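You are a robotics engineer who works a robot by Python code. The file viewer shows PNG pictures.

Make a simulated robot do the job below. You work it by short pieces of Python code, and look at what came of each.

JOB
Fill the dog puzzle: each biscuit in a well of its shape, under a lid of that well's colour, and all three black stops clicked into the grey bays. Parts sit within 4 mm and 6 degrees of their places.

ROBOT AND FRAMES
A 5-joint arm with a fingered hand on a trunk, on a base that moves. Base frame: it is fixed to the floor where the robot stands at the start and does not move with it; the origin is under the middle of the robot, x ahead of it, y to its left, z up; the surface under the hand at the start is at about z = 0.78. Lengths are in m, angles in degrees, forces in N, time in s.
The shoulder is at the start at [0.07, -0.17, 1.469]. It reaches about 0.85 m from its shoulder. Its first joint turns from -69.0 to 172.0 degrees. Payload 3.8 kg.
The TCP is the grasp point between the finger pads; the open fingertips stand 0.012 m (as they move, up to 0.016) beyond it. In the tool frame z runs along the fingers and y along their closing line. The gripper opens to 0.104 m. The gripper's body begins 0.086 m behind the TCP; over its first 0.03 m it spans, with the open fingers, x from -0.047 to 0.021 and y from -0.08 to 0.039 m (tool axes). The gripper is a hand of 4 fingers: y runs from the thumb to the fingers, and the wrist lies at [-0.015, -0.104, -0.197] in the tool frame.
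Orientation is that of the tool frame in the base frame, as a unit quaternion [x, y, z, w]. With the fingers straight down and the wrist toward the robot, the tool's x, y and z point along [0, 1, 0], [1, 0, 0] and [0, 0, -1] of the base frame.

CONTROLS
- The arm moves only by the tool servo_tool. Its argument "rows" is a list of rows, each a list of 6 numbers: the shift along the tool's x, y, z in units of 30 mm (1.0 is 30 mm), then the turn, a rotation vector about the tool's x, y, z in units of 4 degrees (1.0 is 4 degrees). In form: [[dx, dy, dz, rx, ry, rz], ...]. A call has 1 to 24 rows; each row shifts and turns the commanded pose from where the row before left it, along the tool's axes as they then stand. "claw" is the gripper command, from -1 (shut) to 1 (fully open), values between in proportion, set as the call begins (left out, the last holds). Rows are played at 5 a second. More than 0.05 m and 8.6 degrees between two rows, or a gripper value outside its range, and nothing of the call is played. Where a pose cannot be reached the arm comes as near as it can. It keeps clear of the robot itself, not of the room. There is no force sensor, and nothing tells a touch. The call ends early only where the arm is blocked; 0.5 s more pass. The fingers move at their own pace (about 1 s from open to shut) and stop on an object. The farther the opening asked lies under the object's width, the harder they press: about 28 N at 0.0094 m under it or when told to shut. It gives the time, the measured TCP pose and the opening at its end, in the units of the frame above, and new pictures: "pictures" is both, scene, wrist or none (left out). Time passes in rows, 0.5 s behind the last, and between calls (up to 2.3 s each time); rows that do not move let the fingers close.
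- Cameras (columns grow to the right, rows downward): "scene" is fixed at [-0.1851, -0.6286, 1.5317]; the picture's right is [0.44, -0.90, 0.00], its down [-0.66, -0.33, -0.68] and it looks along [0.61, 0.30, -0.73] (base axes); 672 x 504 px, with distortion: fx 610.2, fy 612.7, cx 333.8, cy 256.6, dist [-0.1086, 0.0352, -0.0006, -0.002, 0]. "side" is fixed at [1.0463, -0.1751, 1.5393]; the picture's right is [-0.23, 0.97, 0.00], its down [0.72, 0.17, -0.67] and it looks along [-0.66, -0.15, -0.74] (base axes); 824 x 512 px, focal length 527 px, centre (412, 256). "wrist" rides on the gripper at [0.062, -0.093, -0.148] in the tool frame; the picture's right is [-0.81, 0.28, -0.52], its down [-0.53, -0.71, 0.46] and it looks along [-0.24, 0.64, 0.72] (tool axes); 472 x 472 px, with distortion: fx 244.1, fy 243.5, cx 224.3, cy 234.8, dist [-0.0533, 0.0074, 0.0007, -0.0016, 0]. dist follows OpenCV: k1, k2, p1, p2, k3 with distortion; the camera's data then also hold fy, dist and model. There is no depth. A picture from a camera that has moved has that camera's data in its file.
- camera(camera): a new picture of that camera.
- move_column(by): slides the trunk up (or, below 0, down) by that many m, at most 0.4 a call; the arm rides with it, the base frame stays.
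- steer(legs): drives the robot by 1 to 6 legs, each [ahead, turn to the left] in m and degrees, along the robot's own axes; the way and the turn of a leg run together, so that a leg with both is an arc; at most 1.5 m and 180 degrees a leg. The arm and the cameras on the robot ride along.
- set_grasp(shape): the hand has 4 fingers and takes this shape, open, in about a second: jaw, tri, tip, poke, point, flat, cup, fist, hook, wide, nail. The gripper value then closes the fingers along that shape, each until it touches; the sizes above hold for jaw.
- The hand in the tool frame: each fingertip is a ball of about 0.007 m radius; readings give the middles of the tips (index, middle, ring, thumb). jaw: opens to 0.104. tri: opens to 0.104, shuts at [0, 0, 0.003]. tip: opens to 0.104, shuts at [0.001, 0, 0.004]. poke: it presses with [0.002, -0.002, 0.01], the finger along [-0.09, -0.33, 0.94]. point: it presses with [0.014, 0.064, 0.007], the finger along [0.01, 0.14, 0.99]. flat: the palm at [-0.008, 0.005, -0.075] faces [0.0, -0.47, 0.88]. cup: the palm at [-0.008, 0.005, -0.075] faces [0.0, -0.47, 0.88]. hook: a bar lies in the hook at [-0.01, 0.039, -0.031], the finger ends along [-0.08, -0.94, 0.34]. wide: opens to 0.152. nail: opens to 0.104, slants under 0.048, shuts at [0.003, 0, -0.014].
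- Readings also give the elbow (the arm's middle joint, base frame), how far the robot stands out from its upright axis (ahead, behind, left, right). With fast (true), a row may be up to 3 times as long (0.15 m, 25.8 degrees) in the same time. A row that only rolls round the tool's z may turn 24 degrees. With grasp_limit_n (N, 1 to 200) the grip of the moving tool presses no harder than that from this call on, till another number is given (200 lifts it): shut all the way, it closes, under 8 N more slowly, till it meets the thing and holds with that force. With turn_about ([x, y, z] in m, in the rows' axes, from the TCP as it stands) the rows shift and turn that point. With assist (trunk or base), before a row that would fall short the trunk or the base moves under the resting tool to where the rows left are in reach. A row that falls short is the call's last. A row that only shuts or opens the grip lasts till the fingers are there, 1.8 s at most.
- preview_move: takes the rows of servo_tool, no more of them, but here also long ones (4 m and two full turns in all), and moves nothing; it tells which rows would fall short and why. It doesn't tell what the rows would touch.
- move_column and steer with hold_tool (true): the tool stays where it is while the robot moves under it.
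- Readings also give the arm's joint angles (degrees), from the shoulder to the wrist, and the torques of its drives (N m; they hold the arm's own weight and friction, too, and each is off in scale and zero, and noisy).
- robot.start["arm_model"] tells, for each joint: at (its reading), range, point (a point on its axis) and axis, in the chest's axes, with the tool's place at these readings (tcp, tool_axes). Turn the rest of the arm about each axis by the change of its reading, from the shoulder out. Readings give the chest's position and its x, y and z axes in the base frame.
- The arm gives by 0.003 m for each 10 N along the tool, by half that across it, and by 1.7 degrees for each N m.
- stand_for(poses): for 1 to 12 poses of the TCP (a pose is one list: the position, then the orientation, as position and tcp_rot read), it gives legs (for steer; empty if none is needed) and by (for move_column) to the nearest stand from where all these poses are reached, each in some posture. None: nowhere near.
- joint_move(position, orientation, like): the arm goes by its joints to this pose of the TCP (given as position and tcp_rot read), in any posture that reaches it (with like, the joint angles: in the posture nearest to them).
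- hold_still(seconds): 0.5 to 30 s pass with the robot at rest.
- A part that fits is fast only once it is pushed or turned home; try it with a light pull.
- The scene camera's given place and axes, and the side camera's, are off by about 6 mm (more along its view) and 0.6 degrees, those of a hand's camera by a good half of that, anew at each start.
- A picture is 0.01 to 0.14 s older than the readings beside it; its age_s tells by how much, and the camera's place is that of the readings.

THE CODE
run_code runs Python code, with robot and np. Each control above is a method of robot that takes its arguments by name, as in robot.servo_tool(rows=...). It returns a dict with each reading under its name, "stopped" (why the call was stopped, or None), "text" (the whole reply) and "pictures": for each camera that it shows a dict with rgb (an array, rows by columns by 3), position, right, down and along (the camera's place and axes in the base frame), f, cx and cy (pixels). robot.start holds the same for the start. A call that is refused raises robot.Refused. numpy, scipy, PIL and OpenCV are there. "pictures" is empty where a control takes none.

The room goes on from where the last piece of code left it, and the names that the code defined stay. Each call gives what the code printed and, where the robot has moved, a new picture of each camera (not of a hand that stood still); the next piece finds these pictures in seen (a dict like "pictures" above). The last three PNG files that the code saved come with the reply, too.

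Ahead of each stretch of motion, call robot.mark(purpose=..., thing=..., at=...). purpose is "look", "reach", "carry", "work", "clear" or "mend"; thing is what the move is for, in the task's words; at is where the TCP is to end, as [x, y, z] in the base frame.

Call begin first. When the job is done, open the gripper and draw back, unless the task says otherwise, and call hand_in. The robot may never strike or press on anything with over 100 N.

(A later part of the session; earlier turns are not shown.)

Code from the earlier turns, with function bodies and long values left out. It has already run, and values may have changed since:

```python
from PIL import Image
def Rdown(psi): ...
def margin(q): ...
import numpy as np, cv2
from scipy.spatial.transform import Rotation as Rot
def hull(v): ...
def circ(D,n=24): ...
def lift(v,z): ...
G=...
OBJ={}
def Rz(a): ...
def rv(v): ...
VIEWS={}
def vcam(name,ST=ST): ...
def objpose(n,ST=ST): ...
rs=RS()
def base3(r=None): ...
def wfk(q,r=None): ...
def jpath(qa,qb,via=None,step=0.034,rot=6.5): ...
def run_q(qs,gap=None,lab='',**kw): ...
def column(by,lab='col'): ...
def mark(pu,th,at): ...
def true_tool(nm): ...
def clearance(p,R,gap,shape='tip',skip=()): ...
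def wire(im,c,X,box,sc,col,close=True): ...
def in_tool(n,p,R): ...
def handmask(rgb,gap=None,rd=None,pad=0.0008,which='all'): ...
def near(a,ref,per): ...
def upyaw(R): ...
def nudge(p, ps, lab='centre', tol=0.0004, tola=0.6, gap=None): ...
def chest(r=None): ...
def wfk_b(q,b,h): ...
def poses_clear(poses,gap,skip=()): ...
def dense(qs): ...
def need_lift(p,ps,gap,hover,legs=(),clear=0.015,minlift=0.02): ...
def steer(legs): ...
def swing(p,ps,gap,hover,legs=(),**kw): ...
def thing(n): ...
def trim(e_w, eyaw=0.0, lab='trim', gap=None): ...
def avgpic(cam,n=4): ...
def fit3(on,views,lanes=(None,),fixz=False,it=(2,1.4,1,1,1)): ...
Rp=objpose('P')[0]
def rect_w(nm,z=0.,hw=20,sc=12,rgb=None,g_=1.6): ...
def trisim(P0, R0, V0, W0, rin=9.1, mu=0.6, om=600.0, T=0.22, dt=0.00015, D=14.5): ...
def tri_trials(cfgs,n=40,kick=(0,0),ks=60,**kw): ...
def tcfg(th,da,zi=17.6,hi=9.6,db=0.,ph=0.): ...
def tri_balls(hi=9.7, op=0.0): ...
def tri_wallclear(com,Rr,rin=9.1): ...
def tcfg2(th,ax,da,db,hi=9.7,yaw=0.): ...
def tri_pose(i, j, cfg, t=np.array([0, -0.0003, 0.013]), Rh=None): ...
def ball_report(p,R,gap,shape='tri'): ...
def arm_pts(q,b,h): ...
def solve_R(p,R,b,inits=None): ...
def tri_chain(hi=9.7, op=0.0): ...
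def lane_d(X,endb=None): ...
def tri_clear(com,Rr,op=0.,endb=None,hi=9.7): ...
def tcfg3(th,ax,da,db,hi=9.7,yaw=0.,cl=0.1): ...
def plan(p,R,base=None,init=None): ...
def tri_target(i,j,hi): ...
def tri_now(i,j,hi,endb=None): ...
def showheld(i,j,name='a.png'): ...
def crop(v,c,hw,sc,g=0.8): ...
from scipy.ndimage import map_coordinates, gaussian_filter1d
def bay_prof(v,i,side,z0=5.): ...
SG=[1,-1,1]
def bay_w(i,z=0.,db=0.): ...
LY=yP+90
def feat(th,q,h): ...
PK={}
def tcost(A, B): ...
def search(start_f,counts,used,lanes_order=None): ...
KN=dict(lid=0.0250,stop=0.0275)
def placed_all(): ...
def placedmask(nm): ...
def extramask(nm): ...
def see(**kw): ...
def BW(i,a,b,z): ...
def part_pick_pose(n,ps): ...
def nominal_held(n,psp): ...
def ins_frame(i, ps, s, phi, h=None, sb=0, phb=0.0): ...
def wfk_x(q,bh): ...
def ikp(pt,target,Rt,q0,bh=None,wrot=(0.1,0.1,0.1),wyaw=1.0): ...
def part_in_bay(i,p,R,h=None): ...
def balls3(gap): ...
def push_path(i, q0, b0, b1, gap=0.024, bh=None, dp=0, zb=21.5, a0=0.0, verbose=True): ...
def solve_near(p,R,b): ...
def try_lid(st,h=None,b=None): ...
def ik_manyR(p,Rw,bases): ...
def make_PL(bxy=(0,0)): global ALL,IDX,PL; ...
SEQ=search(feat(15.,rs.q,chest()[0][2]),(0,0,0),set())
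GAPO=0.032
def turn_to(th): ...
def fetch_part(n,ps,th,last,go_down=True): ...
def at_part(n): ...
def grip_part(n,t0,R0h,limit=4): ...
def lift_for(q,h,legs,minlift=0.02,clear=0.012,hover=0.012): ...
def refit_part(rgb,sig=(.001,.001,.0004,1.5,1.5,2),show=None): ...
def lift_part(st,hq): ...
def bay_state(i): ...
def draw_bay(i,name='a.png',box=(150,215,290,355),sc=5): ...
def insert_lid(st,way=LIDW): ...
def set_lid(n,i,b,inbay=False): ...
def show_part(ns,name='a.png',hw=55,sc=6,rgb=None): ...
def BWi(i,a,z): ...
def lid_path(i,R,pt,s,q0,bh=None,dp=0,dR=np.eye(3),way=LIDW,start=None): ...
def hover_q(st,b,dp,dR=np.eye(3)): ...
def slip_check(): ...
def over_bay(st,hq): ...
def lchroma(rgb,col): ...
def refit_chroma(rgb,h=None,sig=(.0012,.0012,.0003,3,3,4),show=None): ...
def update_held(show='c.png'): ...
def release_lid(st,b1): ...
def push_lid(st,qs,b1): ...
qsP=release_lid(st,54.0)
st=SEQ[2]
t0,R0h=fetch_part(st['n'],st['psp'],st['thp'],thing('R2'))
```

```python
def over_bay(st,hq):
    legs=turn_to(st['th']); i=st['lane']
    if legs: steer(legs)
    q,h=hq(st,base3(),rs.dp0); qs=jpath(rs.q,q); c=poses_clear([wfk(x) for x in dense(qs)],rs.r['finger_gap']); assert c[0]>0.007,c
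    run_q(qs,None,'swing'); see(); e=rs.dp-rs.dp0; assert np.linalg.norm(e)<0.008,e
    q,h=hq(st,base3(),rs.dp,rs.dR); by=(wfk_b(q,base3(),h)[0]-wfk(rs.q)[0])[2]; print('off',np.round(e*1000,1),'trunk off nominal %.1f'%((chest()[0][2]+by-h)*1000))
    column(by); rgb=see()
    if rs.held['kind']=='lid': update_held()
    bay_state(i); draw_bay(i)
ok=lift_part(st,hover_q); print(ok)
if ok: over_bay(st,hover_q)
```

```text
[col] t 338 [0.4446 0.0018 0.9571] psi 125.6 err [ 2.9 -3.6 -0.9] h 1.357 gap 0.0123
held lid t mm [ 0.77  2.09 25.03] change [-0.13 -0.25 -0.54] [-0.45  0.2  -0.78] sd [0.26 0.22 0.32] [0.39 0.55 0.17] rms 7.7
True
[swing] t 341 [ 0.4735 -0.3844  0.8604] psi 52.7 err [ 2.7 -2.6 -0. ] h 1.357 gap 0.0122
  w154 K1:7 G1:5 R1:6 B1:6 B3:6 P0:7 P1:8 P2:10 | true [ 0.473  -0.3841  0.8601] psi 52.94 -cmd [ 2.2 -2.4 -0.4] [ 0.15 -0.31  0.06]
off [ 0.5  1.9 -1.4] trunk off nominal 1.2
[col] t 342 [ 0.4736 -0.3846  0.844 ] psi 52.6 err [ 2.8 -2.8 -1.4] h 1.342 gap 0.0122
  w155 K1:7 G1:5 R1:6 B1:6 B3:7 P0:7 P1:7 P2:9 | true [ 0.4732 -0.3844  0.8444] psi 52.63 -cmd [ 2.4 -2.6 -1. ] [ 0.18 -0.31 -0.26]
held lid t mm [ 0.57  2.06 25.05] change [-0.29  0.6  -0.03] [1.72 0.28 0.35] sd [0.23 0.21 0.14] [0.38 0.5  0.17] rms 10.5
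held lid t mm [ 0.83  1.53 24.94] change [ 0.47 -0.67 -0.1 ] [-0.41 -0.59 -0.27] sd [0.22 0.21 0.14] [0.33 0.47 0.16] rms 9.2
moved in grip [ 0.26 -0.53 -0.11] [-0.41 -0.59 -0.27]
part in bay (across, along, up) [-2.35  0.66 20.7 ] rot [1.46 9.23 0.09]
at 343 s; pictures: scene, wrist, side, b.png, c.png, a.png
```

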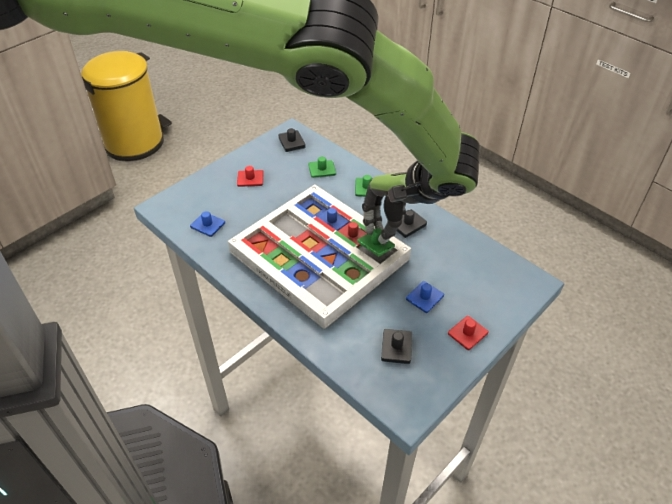

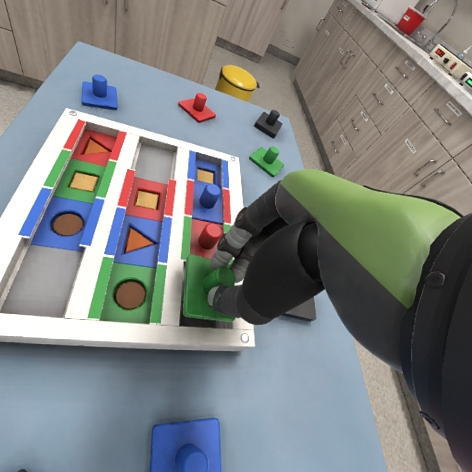

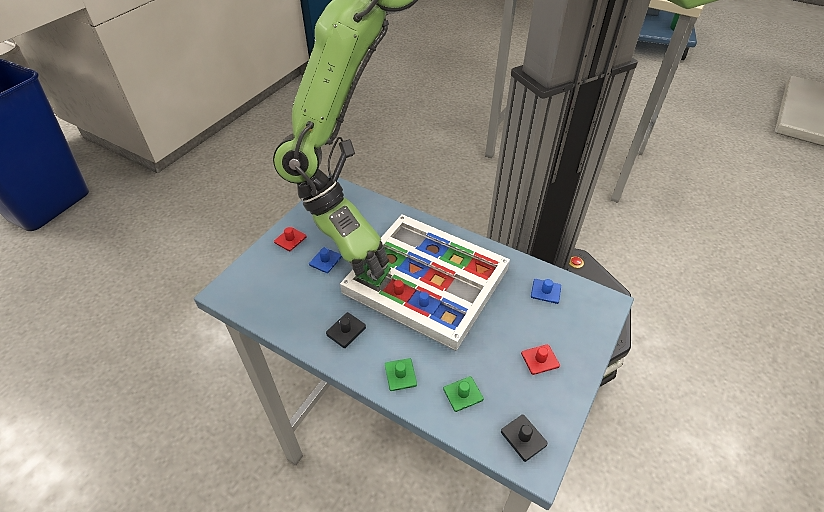

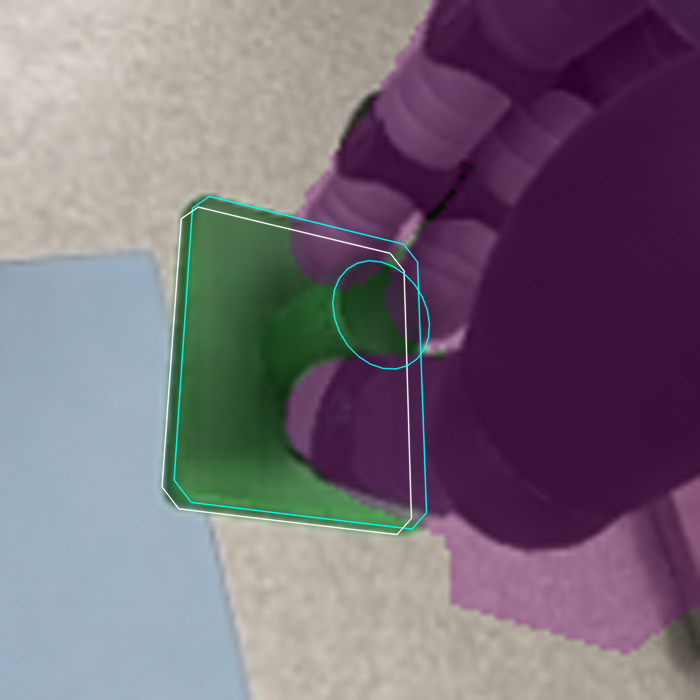

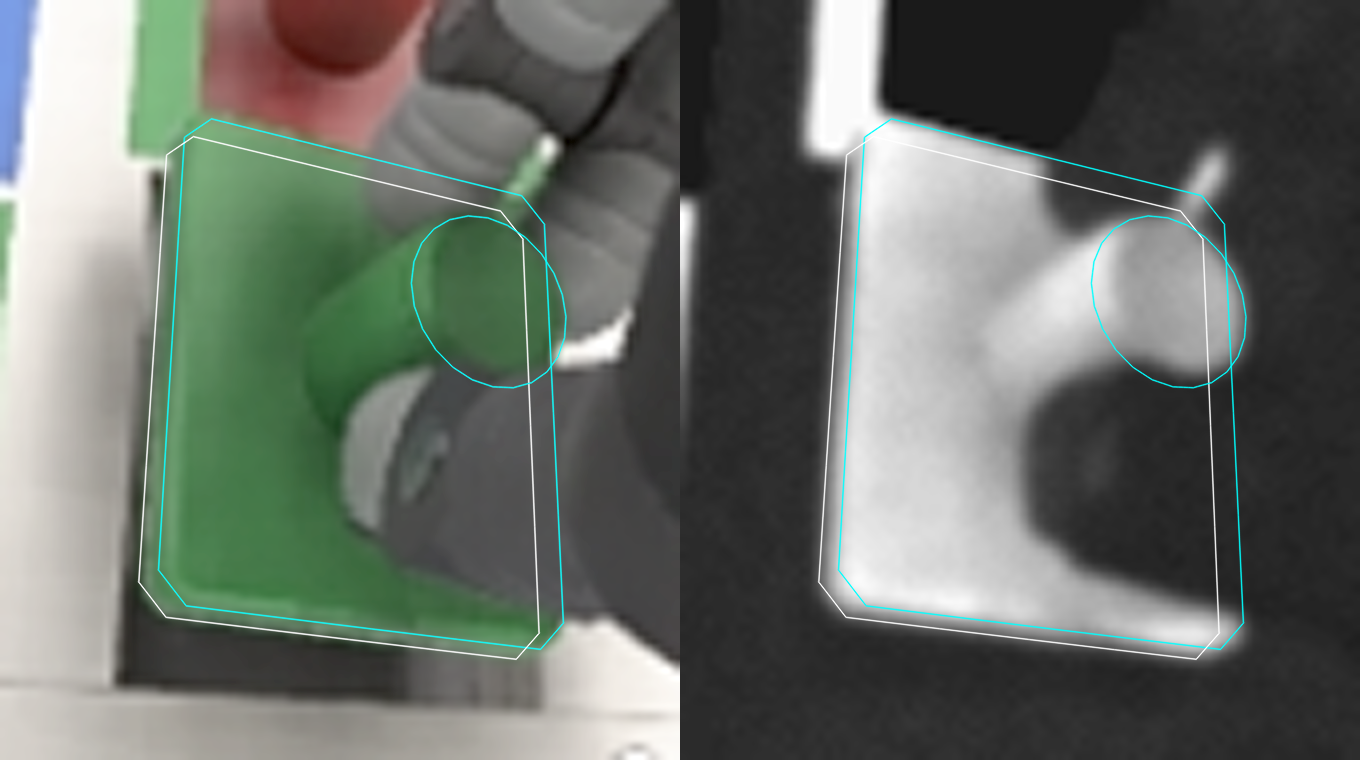

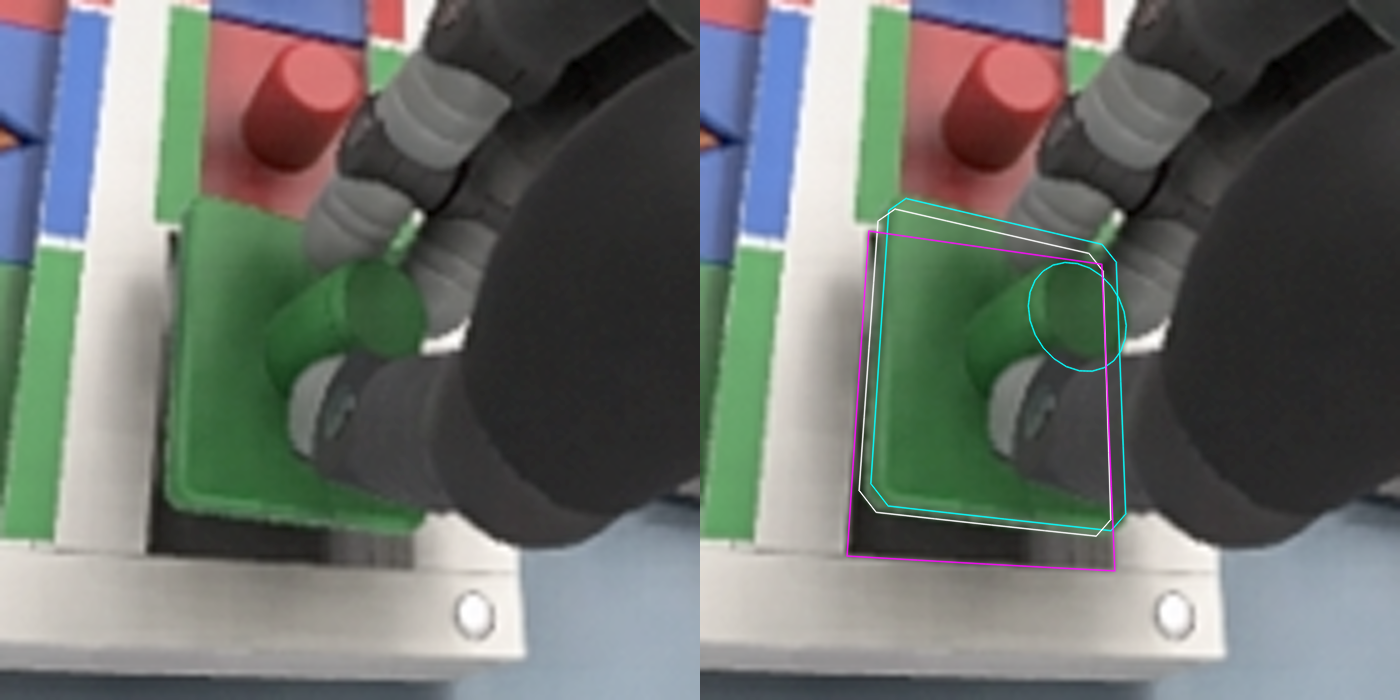

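```python
insert_lid(st); import shutil; shutil.copy('a.png','b.png')
qsP=release_lid(st,54.2)
```

```text
[[-2.2, -0.7, 10.3], [-0.3, 7.4, -0.0]] [[1.3, -0.7, 9.5], [-0.5, 6.7, -0.1]] [[1.0, -0.7, 3.0], [-1.0, 5.4, -0.1]] margin 2.9
[insert] t 345 [ 0.476  -0.3847  0.8269] psi 52.7 err [ 3.7 -2.1 -1.2] h 1.342 gap 0.0122
  w156 K1:8 G1:5 R1:6 B1:6 B3:6 P0:7 P1:8 P2:8 | true [ 0.4746 -0.3855  0.8272] psi 52.57 -cmd [ 2.3 -2.9 -0.9] [ 0.29 -0.05 -0.06]
part in bay (across, along, up) [ 0.85 -1.05  3.13] rot [-0.96  5.64  0.1 ]
[[0.0092, 0.0141, 0.0037], [-0.0094, 0.013, 0.0043], [-0.0245, -0.0063, -0.0631], [-0.0004, -0.0132, 0.0031]] [-4.5, 5.88, 0.63, -0.99, 0.05, 0.19, -0.06]
push with thumb ball z 21.6..22.3, over top >2.4, others >8.6, lean <6.6, margin 4.2, xy err 0.00
[release] t 346 [ 0.4786 -0.3828  0.8238] psi 52.9 err [ 2.8 -2.6 -1.8] h 1.342 gap 0.0217
  w157 K1:8 G1:6 R1:6 B1:6 P0:7 P1:8 P2:8 | true [ 0.4781 -0.3827  0.8238] psi 52.75 -cmd [ 2.3 -2.4 -1.8] [ 0.33 -0.2  -0.07]
at 346 s; pictures: scene, wrist, side, b.png, a.png
```

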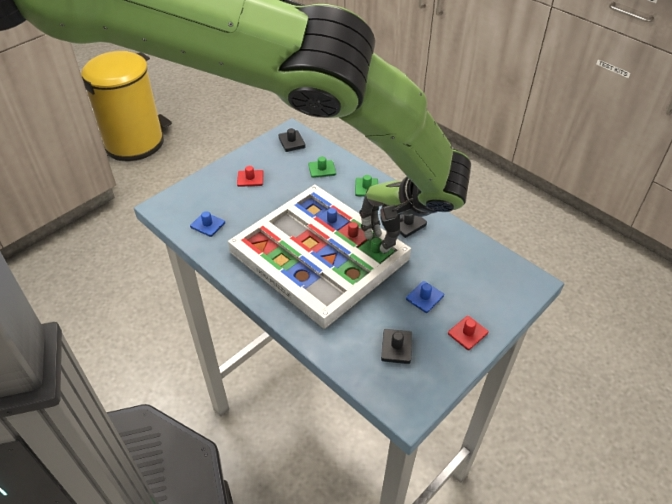

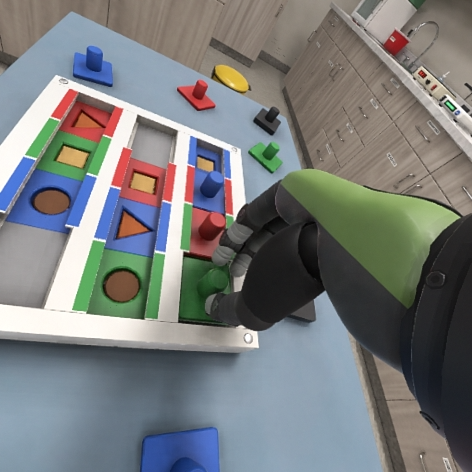

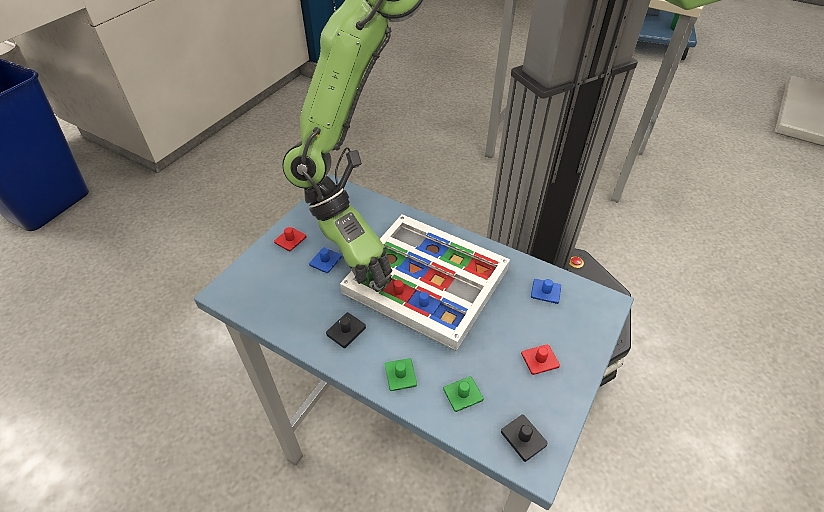

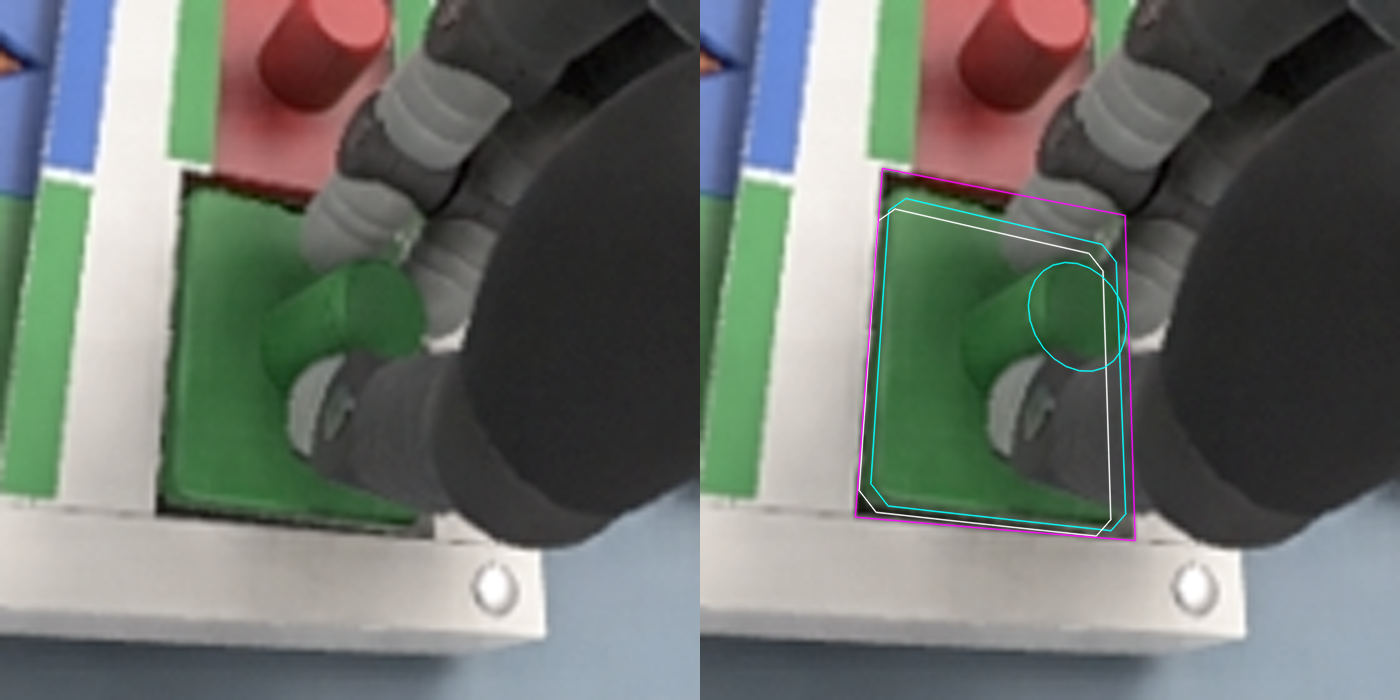

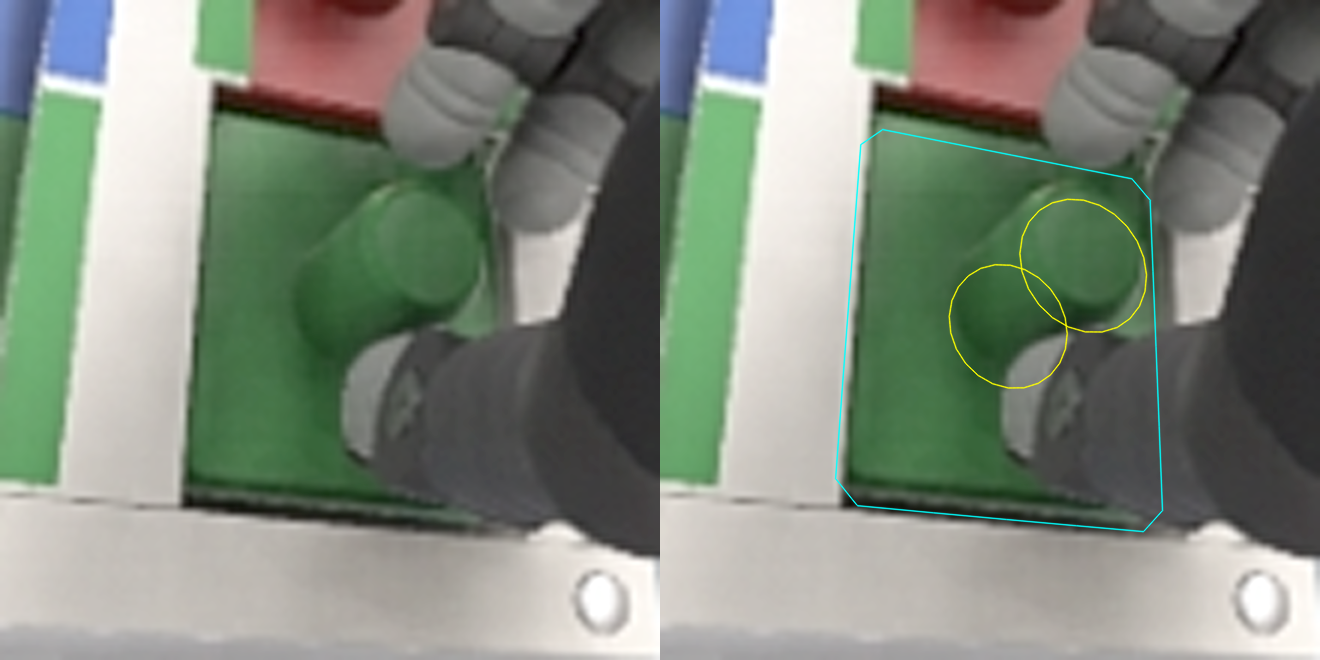

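```python
push_lid(st,qsP,54.2)
wp=BW(2,0,27.85,0); Image.fromarray(np.hstack([rect_w(rs.view,z=z,hw=30,sc=10,g_=1.2,rgb=avgpic('wrist')) for z in (0,4.4)])).save('b.png')
```

```text
[push] t 348 [ 0.4946 -0.3286  0.824 ] psi 55.0 err [ 2.2 -2.3 -1.3] h 1.342 gap 0.0231
  w158 K1:8 K2:7 R1:7 B1:6 P0:6 P1:8 P2:10 | true [ 0.4947 -0.3299  0.8245] psi 54.77 -cmd [ 2.3 -3.6 -0.8] [ 0.03 -0.49 -0.32]
[[0.009, 0.0191, 0.004], [-0.0084, 0.0189, 0.0039], [-0.0252, -0.0066, -0.057], [-0.0013, -0.0201, 0.0033]] [-3.42, 6.76, 0.78, -0.48, 0.05, 0.46, 0.05]
at 348 s; pictures: scene, wrist, side, a.png, b.png
```

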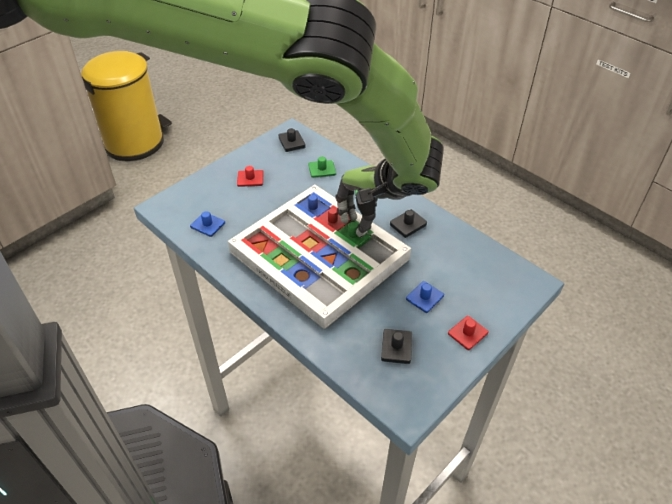

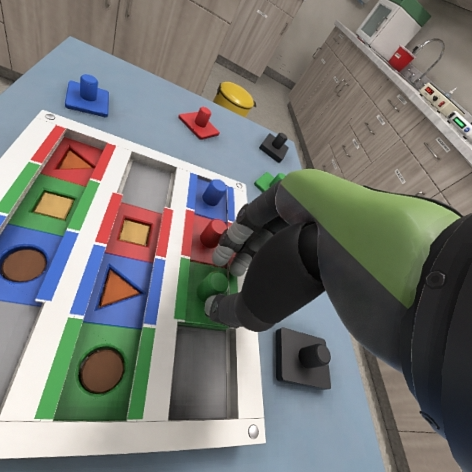

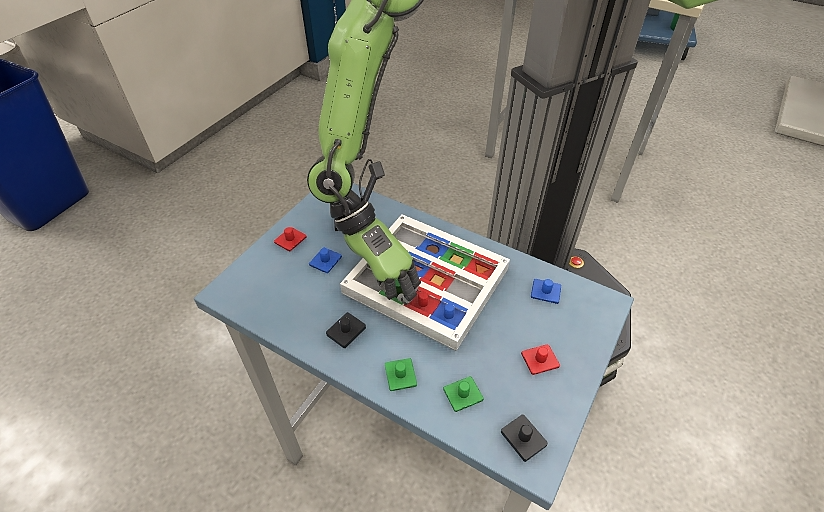

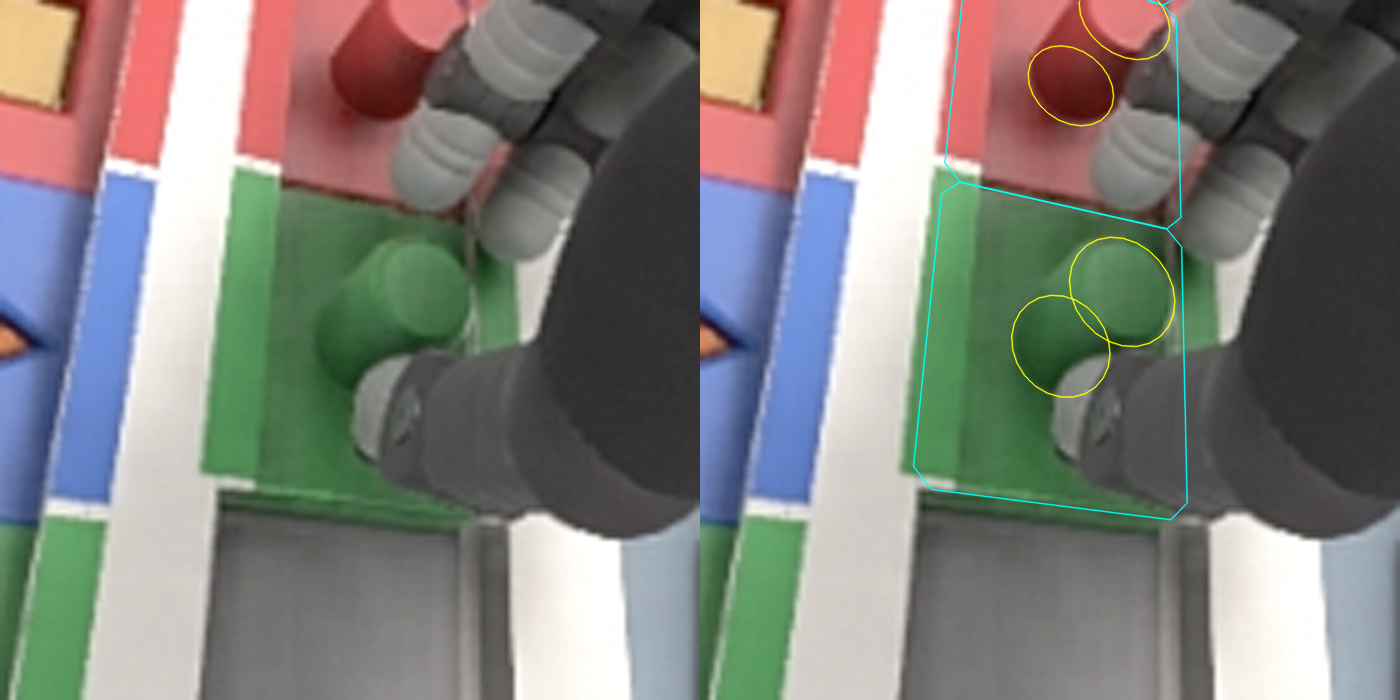

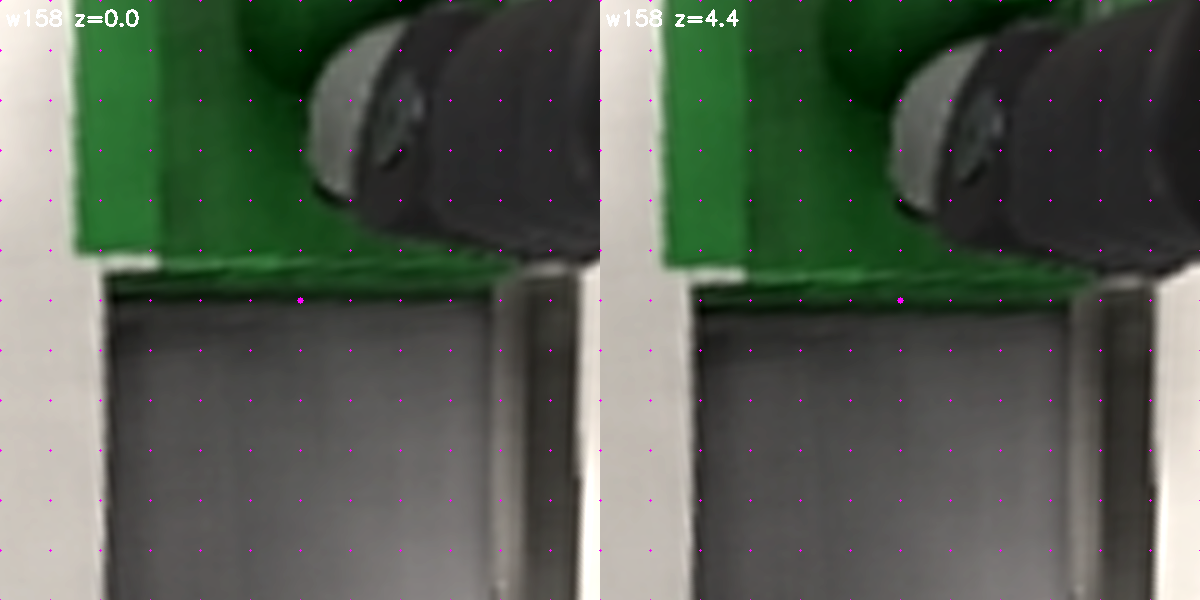

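```python
for k,m in enumerate(['G3','R2','B2']): set_lid(m,2,54.6+49.63*k)
for key in PK: PK[key]=[x for x in PK[key] if x[1][1]<1.405]
def now_f(): return feat(base3()[2],rs.q,chest()[0][2])
SEQ=search(now_f(),(0,0,3),{'B2','R2','G3'})
for st in SEQ:
    if st['n'][0]!='K': print(st['n']); try_lid(st)
```

```text
K2 pick th 42.5 psi -22 h 1.33 m6 -> lane 2 side -1 tilt 8 th 42.5 psi 75 h 1.35 r 3.5 L 0.5 m5
G1 pick th 42.5 psi 89 h 1.18 m8 -> lane 1 side 1 tilt 12 th 42.5 psi 35 h 1.38 r 4.1 L 4.2 m8
R3 pick th 35.0 psi -14 h 1.40 m22 -> lane 0 side -1 tilt 5 th 62.5 psi 80 h 1.44 r 5.3 L 2.6 m6
B1 pick th 62.5 psi 75 h 1.39 m6 -> lane 1 side 1 tilt 6 th 62.5 psi 60 h 1.42 r 4.7 L 1.8 m7
G2 pick th 62.5 psi 13 h 1.40 m27 -> lane 0 side 1 tilt 12 th 62.5 psi 60 h 1.41 r 5.3 L 3.6 m5
R1 pick th 62.5 psi 83 h 1.34 m7 -> lane 1 side -1 tilt 3 th 30.0 psi 35 h 1.36 r 6.6 L 5.5 m19
B3 pick th 25.0 psi -22 h 1.38 m21 -> lane 0 side -1 tilt 10 th 40.0 psi 65 h 1.42 r 3.7 L 2.2 m6
K3 pick th 40.0 psi 33 h 1.40 m17 -> lane 0 side -1 tilt 5 th 67.5 psi 85 h 1.43 r 5.6 L 3.4 m5
K1 pick th 67.5 psi 40 h 1.33 m17 -> lane 1 side 1 tilt 5 th 67.5 psi 65 h 1.42 r 4.9 L 3.0 m8
total 92.60671836884353
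G1
side 1 h 1.389 margin 5.4 [[-1.6, 10.2, -0.1], [0.0, 8.0, 0.0], [0.3, 7.6, 0.0], [1.0, 6.3, 0.1]]
push with index ball z 21.7..21.9, over top >2.5, others >1.1, lean <6.7, margin 5.1, xy err 0.10
side -1 h 1.511 margin 30.7 [[-0.0, -7.6, 0.0], [0.0, -8.3, -0.0], [0.0, -8.0, -0.0], [0.0, -8.4, -0.0]]
push with index ball z 21.5..21.9, over top >2.5, others >0.8, lean <14.4, margin 32.5, xy err 0.13
R3
1 no ik
side -1 h 1.442 margin 5.2 [[0.3, -6.8, -0.0], [-0.1, -8.3, 0.0], [-0.0, -8.2, 0.0], [-0.3, -9.2, 0.0]]
push with thumb ball z 21.5..22.5, over top >2.4, others >8.6, lean <9.3, margin 6.3, xy err 0.00
B1
side 1 h 1.429 margin 5.6 [[-0.4, 10.2, -0.0], [-0.0, 8.1, -0.0], [0.1, 7.7, 0.0], [0.3, 6.4, 0.0]]
push with index ball z 21.6..22.2, over top >2.5, others >5.9, lean <6.3, margin 8.8, xy err 0.00
side -1 h 1.520 margin 24.5 [[-0.1, -7.0, 0.0], [0.0, -8.3, -0.0], [0.0, -8.1, -0.0], [-0.0, -9.0, -0.0]]
push with index ball z 21.5..21.6, over top >3.5, others >4.4, lean <10.4, margin 15.5, xy err 0.00
G2
side 1 h 1.420 margin 3.8 [[0.6, 9.7, 0.0], [0.0, 8.0, 0.0], [-0.1, 7.7, -0.0], [-0.5, 6.6, -0.0]]
push with thumb ball z 21.5..22.1, over top >2.5, others >8.4, lean <8.1, margin 5.3, xy err 0.00
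-1 no ik
R1
side 1 h 1.320 margin 3.9 [[-7.7, 4.9, -0.6], [0.2, 7.8, 0.0], [1.0, 7.2, 0.1], [3.1, 4.8, 0.2]]
push with index ball z 21.8..23.2, over top >2.4, others >1.1, lean <9.7, margin 3.0, xy err 0.10
side -1 h 1.364 margin 18.1 [[-0.5, -7.2, 0.0], [0.2, -8.3, -0.0], [0.1, -8.1, -0.0], [0.4, -8.8, -0.0]]
push with index ball z 21.5..22.6, over top >2.4, others >1.0, lean <11.6, margin 12.9, xy err 0.11
B3
1 no ik
side -1 h 1.429 margin 4.4 [[0.2, -6.2, -0.0], [-0.0, -8.3, 0.0], [-0.0, -8.2, 0.0], [-0.2, -9.6, 0.0]]
push with thumb ball z 21.5..21.7, over top >2.5, others >8.5, lean <10.1, margin 6.7, xy err 0.00
at 348 s; pictures: none, as the robot has not moved
```

```python
def edge_scan(v,P_,d,span=4.,w=None,wid=2.):
    # sub-pixel place (mm along d) of the strongest edge near P_, averaged along w
    c=vcam(v); s=np.arange(-span,span+0.01,0.1); u=np.arange(-wid,wid+0.01,0.5); X=P_+(s[None,:,None]*d+u[:,None,None]*w)/1000; uv=c.proj(X.reshape(-1,3))
    if uv.min()<2 or uv.max()>469 or handmask(VIEWS[v]['cam'].rgb)[np.int32(uv[:,1]),np.int32(uv[:,0])].any(): return np.nan
    g=map_coordinates(VIEWS[v]['cam'].rgb.astype(float).mean(2),[uv[:,1],uv[:,0]],order=3).reshape(len(u),len(s)).mean(0); dg=np.abs(gaussian_filter1d(g,3,order=1)); k=int(np.argmax(dg[5:-5]))+5
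    return s[k] if dg[k]>2.5 else np.nan
ea,eb=Rp[:,0],Rp[:,1]
for i,vs in ((2,['w144','w151','w158','w135','w137','w120']),(1,['w122','w123','w126','w132','w120','w144','w158']),(0,['w141','w143','w147','w150','w155','w135'])):
    o=np.array([[edge_scan(v,BW(i,22.3,0,10.2),ea,w=eb,wid=12),-edge_scan(v,BW(i,-22.3,0,10.2),ea,w=eb,wid=12),-SG[i]*edge_scan(v,BW(i,0,-27.85*SG[i],10.2),eb,w=ea,wid=12)]+[SG[i]*edge_scan(v,BW(i,s*19.5,27.85*SG[i],10.2),eb,span=2.2,w=ea,wid=1.) for s in (1,-1)] for v in vs])
    print('bay',i,'outward offsets: far wall, near wall, end wall, lips'); print(np.round(o,1))
KN['stop']=0.0228
def stop_frames(i,ps,s,h=None,phi=5.,phb=5.,yb=1.0,ov=0.6):
    h=h or rs.held; sb=-SG[i]; yw=near(LY,upyaw(Rdown(ps)@h['R']),180); out=[]
    for da,db,z,ph,pb,yy,n in ((-2.0,-2.0,16.2,phi,phb,yb,0),(-2.0,-2.0,7.9,phi,phb,yb,4),(ov,ov,7.6,phi,phb,yb,3),(ov,ov*0.7,7.2,phi,0.6,yb*0.6,3),(ov+0.2,0.1,6.6,phi,0.3,0,2),(0.2,-0.2,2.0,phi,0.,0,3)):
        Rl=Rp@rv(np.radians([-sb*pb,s*ph,0]))@Rz(np.radians(-s*sb*yy))@Rp.T; R=Rl@Rz(np.radians(yw))@h['R'].T
        pt=h['t']+R.T@Rl@Rp@[s*G['stW']/2,sb*G['stL']/2,0]; out.append((BW(i,s*(22.1+da),sb*(27.65+db),z),R,pt,n))
    return out
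def stop_path(F,q0,bh=None,dp=0,dR=np.eye(3),start=None):
    qs=[q0]; P0,R0_=F[0][:2] if start is None else start
    for P_,R,pt,n in F[1:]:
        w=Rot.from_matrix(R@R0_.T).as_rotvec()
        for k in range(1,n+1): qs.append(ikp(pt,P0+(P_-P0)*k/n-dp,dR.T@rv(w*k/n)@R0_,qs[-1],bh))
        P0,R0_=P_,R
    return qs
def corners(i,p,R,h):
    o=np.array([(sa*G['stW']/2,sb*G['stL']/2,0) for sa in (1,-1) for sb in (1,-1)]); Ro=R@h['R']; Rr=Ro@Rz(-np.radians(near(LY,upyaw(Ro),180)))@Rp
    return (p+R@h['t']+o@Rr.T-bay_w(i))@Rp*1000
def hover_qs(st,b,dp,dR=np.eye(3),h=None):
    F=stop_frames(st['lane'],st['ps'],st['s'],h); P_,R,pt,_=F[3]; R=dR.T@R; x=solve_near(P_-dp-R@pt,R,b); assert x is not None,'no ik'
    return ikp(F[0][2],F[0][0]-dp,dR.T@F[0][1],x[:5],(b,x[5])),x[5]
def try_stop(st,h=None,b=None,sides=(1,-1)):
    h=h or nominal_held(st['n'],st['psp']); i=st['lane']; b=(0,0,st['th']) if b is None else b
    for s in sides:
        try: q0,hh=hover_qs(dict(st,s=s),b,np.zeros(3),h=h)
        except AssertionError: print(s,'no ik'); continue
        qs=stop_path(stop_frames(i,st['ps'],s,h),q0,(b,hh)); print('side',s,'h %.3f margin %.1f'%(hh,min(margin(q) for q in qs)))
        for k in (0,4,7,10,12,15): p_,R_=wfk_x(qs[k],(b,hh)); print('   ',np.round(part_in_bay(i,p_,R_,h)[1],1),np.round(corners(i,p_,R_,h),1).tolist())
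try_stop(SEQ[0])
```

```text
bay 2 outward offsets: far wall, near wall, end wall, lips
[[ 0.   0.3 -0.1  nan  1.4]
 [ 0.   0.3 -0.   0.1  0. ]
 [ 0.1  0.1 -0.   nan  0. ]
 [-2.2  0.2  0.1 -0.5  1.5]
 [-1.9  0.1 -0.   nan  1.6]
 [ nan  nan  nan  0.2  0.4]]
bay 1 outward offsets: far wall, near wall, end wall, lips
[[nan 0.2 0.2 nan nan]
 [nan 0.2 0.1 nan nan]
 [0.  nan nan 0.2 1.3]
 [0.  nan nan 0.1 1.3]
 [0.  0.2 0.1 1.  1. ]
 [0.1 0.2 0.  1.2 1.1]
 [0.  0.1 0.  1.  1.1]]
bay 0 outward offsets: far wall, near wall, end wall, lips
[[ 0.   nan -0.   0.   0.1]
 [ 0.3  nan  nan -0.1 -0.1]
 [ 0.2 -0.1 -0.4  0.3  0.2]
 [ 0.2 -0.4 -0.1  0.1  0. ]
 [ 0.3  nan  nan  0.  -0.1]
 [ 0.2 -0.3 -0.2  0.1  0.1]]
1 no ik
side -1 h 1.343 margin 3.7
    [ 5.2 -4.6 -1. ] [[23.9, 27.7, 24.6], [23.2, -26.6, 19.6], [-19.3, 28.7, 21.2], [-20.1, -25.7, 16.2]]
    [ 4.6 -6.2 -0.9] [[23.7, 27.8, 17.0], [23.0, -26.5, 12.6], [-19.5, 28.7, 12.3], [-20.1, -25.6, 7.9]]
    [ 4.6 -6.1 -0.9] [[21.1, 25.2, 16.6], [20.5, -29.1, 12.2], [-22.0, 26.1, 12.0], [-22.7, -28.2, 7.6]]
    [ 0.6 -5.  -0.6] [[21.1, 26.0, 11.6], [20.5, -28.5, 11.0], [-22.2, 26.5, 7.8], [-22.7, -28.1, 7.2]]
    [ 0.2 -5.2  0. ] [[20.3, 26.8, 10.8], [20.3, -27.8, 10.5], [-22.9, 26.8, 6.8], [-22.9, -27.7, 6.6]]
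    [-0.3 -6.2  0. ] [[20.9, 27.1, 6.4], [20.9, -27.4, 6.7], [-22.3, 27.1, 1.7], [-22.3, -27.4, 2.0]]
at 348 s; pictures: none, as the robot has not moved
```

```python
def fetch_part(n,ps,th,last,tol=0.0015):
    legs=turn_to(th); p=part_pick_pose(n,ps); c=clearance(p,ps,GAPO,'tri',skip=[n]); print(n,'clearance',c); assert c[0][0]>4
    dh=need_lift(p,ps,GAPO,0.03,legs,clear=0.012); mark('clear',last,wfk(rs.q)[0]+rs.dp+[0,0,dh]); column(dh)
    mark('reach',thing(n),p); swing(p,ps,GAPO,1.0,legs,grasp_limit_n=200)
    see(); print('part check',fit3(n,[rs.view],fixz=True) if n in VIEWS[rs.view]['objs'] else 'not seen')
    column(nudge(p,ps,tol=tol,tola=2.0)); return at_part(n)
st=SEQ[0]; t0,R0h=fetch_part(st['n'],st['psp'],st['thp'],thing('G3'),tol=0.001)
```

```text
K2 clearance [(24.4, 'P'), (44.5, 'G3')]
[col] t 349 [ 0.4962 -0.3282  0.853 ] psi 54.8 err [ 3.8 -1.9 -2.3] h 1.372 gap 0.0228
[swing] t 353 [ 0.5758 -0.3972  0.8498] psi -22.4 err [ 3.5 -1.7 -1. ] h 1.372 gap 0.0297
  w159 K2:5 G2:8 P2:6 | true [ 0.5739 -0.3991  0.8486] psi -22.40 -cmd [ 1.7 -3.6 -2.2] [ 0.76 -1.31 -0.04]
part check (array([-0.26,  0.01, -0.  ]), array([0.1 , 0.11, 0.  ]), 1)
correction mm [ 0.65 -0.01] deg 0.04
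[col] t 354 [ 0.5758 -0.3977  0.8065] psi -22.4 err [ 3.5 -2.2 -0.3] h 1.328 gap 0.0297
  w160 K2:6 G2:7 P2:7 | true [ 0.5747 -0.3976  0.8075] psi -22.35 -cmd [ 2.4 -2.1  0.6] [-0.11 -0.75  0.  ]
part in tool [-1.5  1.6 25.6] 0.0297
at 355 s; pictures: scene, wrist, side, a.png
```

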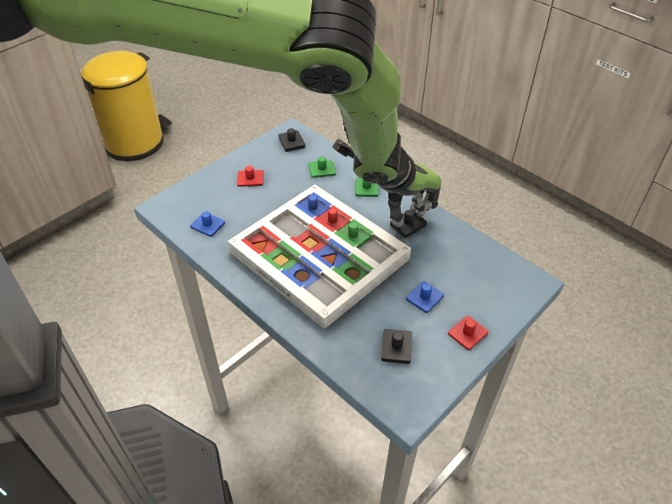

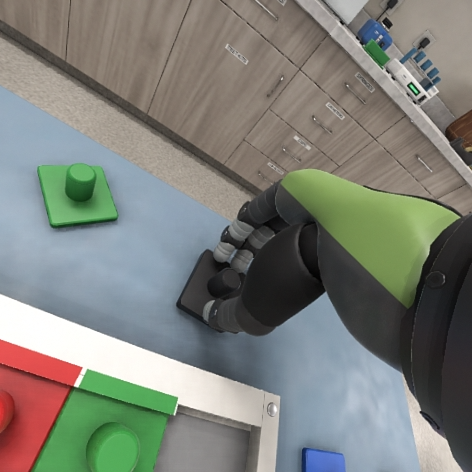

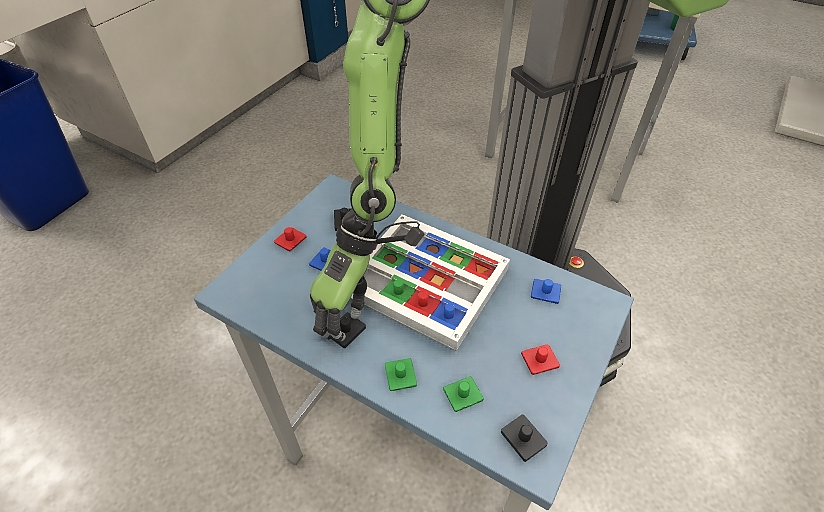

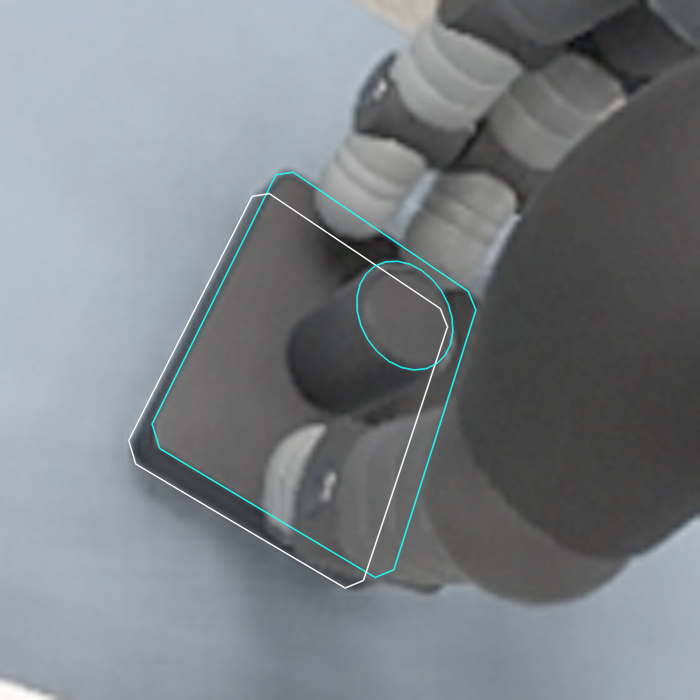

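```python
rgb=see(objs=['K2','G2']); pT,RT=true_tool(rs.view); t0,R0h=in_tool('K2',pT,RT); print(np.round(t0*1000,1),rs.r['position'])
m=VIEWS['w160']['mask']; im=VIEWS['w160']['cam'].rgb.copy(); im[m]=(im[m]*0.6+[60,0,60]).astype(np.uint8); im=np.ascontiguousarray(cv2.resize(im,None,fx=2,fy=2,interpolation=cv2.INTER_CUBIC))
c=vcam(rs.view)
for a in (25.2,16.95): wire(im,c,np.array([BW(2,a,29,10.2),BW(2,a,77,10.2),BW(2,a,127,10.2)]),np.array([0,0,472,472]),2,(255,255,0))
wire(im,c,np.array([BW(2,22.3,28,10.2),BW(2,22.3,-27.85,10.2),BW(2,0,-27.85,10.2)]),np.array([0,0,472,472]),2,(255,255,0))
Image.fromarray(im).save('a.png')
```

```text
w161 K2:6 G2:8 | true [ 0.5746 -0.3973  0.8075] psi -22.31 -cmd [ 2.4 -1.8  0.6] [-0.16 -0.83  0.04]
[-1.7  1.7 25.5] [0.5754, -0.3979, 0.807]
at 355 s; pictures: a.png
```

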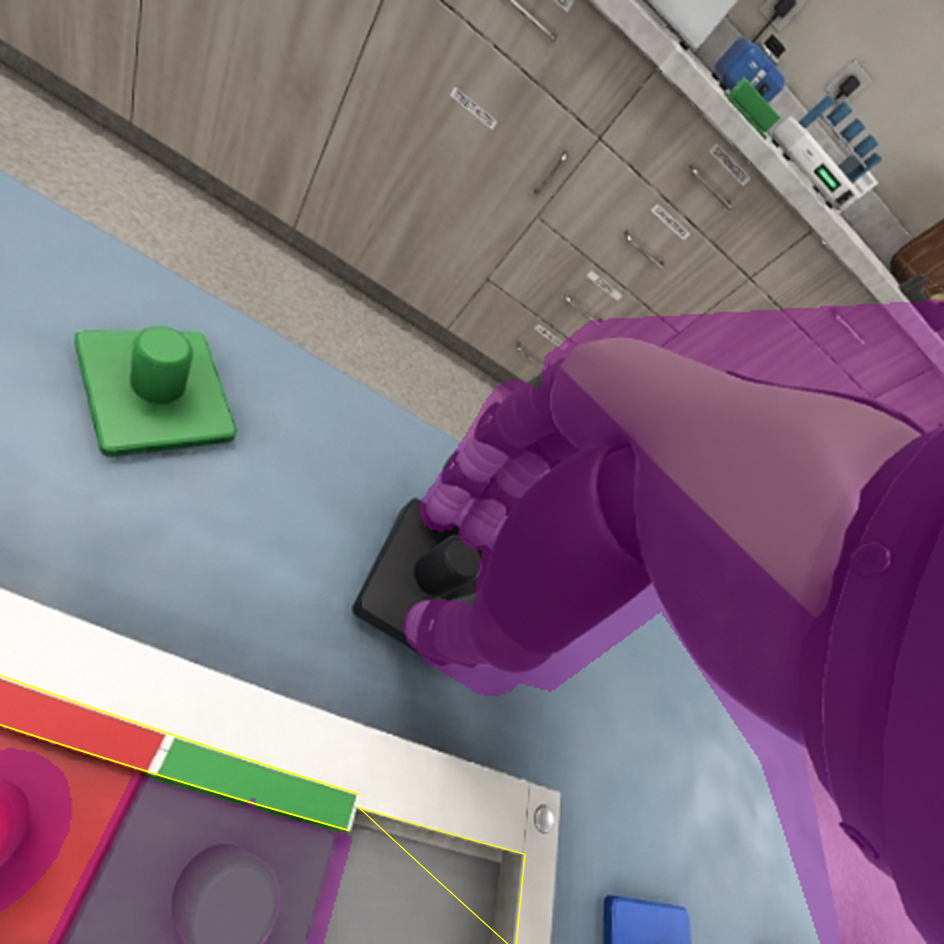

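```python
def placedmask(nm):
    c=vcam(nm); m=np.zeros(VIEWS[nm]['cam'].rgb.shape[:2],np.uint8); sq=np.array([(1,1),(1,-1),(-1,-1),(-1,1)])
    for n in placed_all():
        Ro,to=objpose(n); k=OBJ[n]['kind']; inbay=k=='stop' or OBJ[n].get('inbay'); L=(0.0275 if k=='stop' else 0.0265); W=0.0222 if inbay else 0.0162; parts=[]
        for u in (-.75,-.25,.25,.75):
            for w in (-2/3,0,2/3): o=sq*[L/4,W/3]+[u*L,w*W]; parts.append(np.vstack([lift(o,0.0102),lift(o,0.004)]))
        for z0,z1 in ((0.004,0.016),(0.016,0.029 if k=='lid' else 0.034)): parts.append(np.vstack([lift(circ(0.021),z0),lift(circ(0.021),z1)]))
        for X in parts:
            X=X@Ro.T+to; q_=(X-c.p)@c.R
            if (q_[:,2]<0.03).any() or (np.hypot(q_[:,0],q_[:,1])/q_[:,2]).max()>2.0: continue
            cv2.fillConvexPoly(m,np.round(hull(c.proj(X))).astype(np.int32),1)
    return cv2.dilate(m,np.ones((3,3)))>0
trim(-(RT@np.array([t0[0],t0[1]-0.00145,t0[2]-KN['stop']])))
t0,R0h=at_part('K2')
if abs(t0[0])<0.0012 and t0[2]>0.0213: grip_part('K2',t0,R0h,limit=10)
```

```text
trim [-0.36 -1.71 -2.72] -0.0 lean [-0.24  0.17 -0.  ]
[trim] t 355 [ 0.5744 -0.3993  0.8041] psi -22.3 err [ 2.5 -2.  -0. ] h 1.328 gap 0.0297
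  w162 K2:5 G2:7 P2:6 | true [ 0.5739 -0.3993  0.8051] psi -22.33 -cmd [ 2. -2.  1.] [ 0.08 -0.36  0.02]
part in tool [ 0.2  1.8 23.2] 0.0297
[grip] t 357 [ 0.5743 -0.3995  0.8038] psi -22.3 err [ 2.4 -2.2 -0.3] h 1.328 gap 0.0116
[0.0093, 0.0126, 0.0039] [-0.009, 0.0125, 0.0029] [-0.0004, -0.0124, 0.0033]
held stop t mm [-0.38  3.32 23.  ] change [-0.24  2.41 -0.16] [0.28 0.03 0.12] sd [0.21 0.23 0.25] [0.25 0.35 0.14] rms 5.4
at 357 s; pictures: scene, wrist, side, a.png
```

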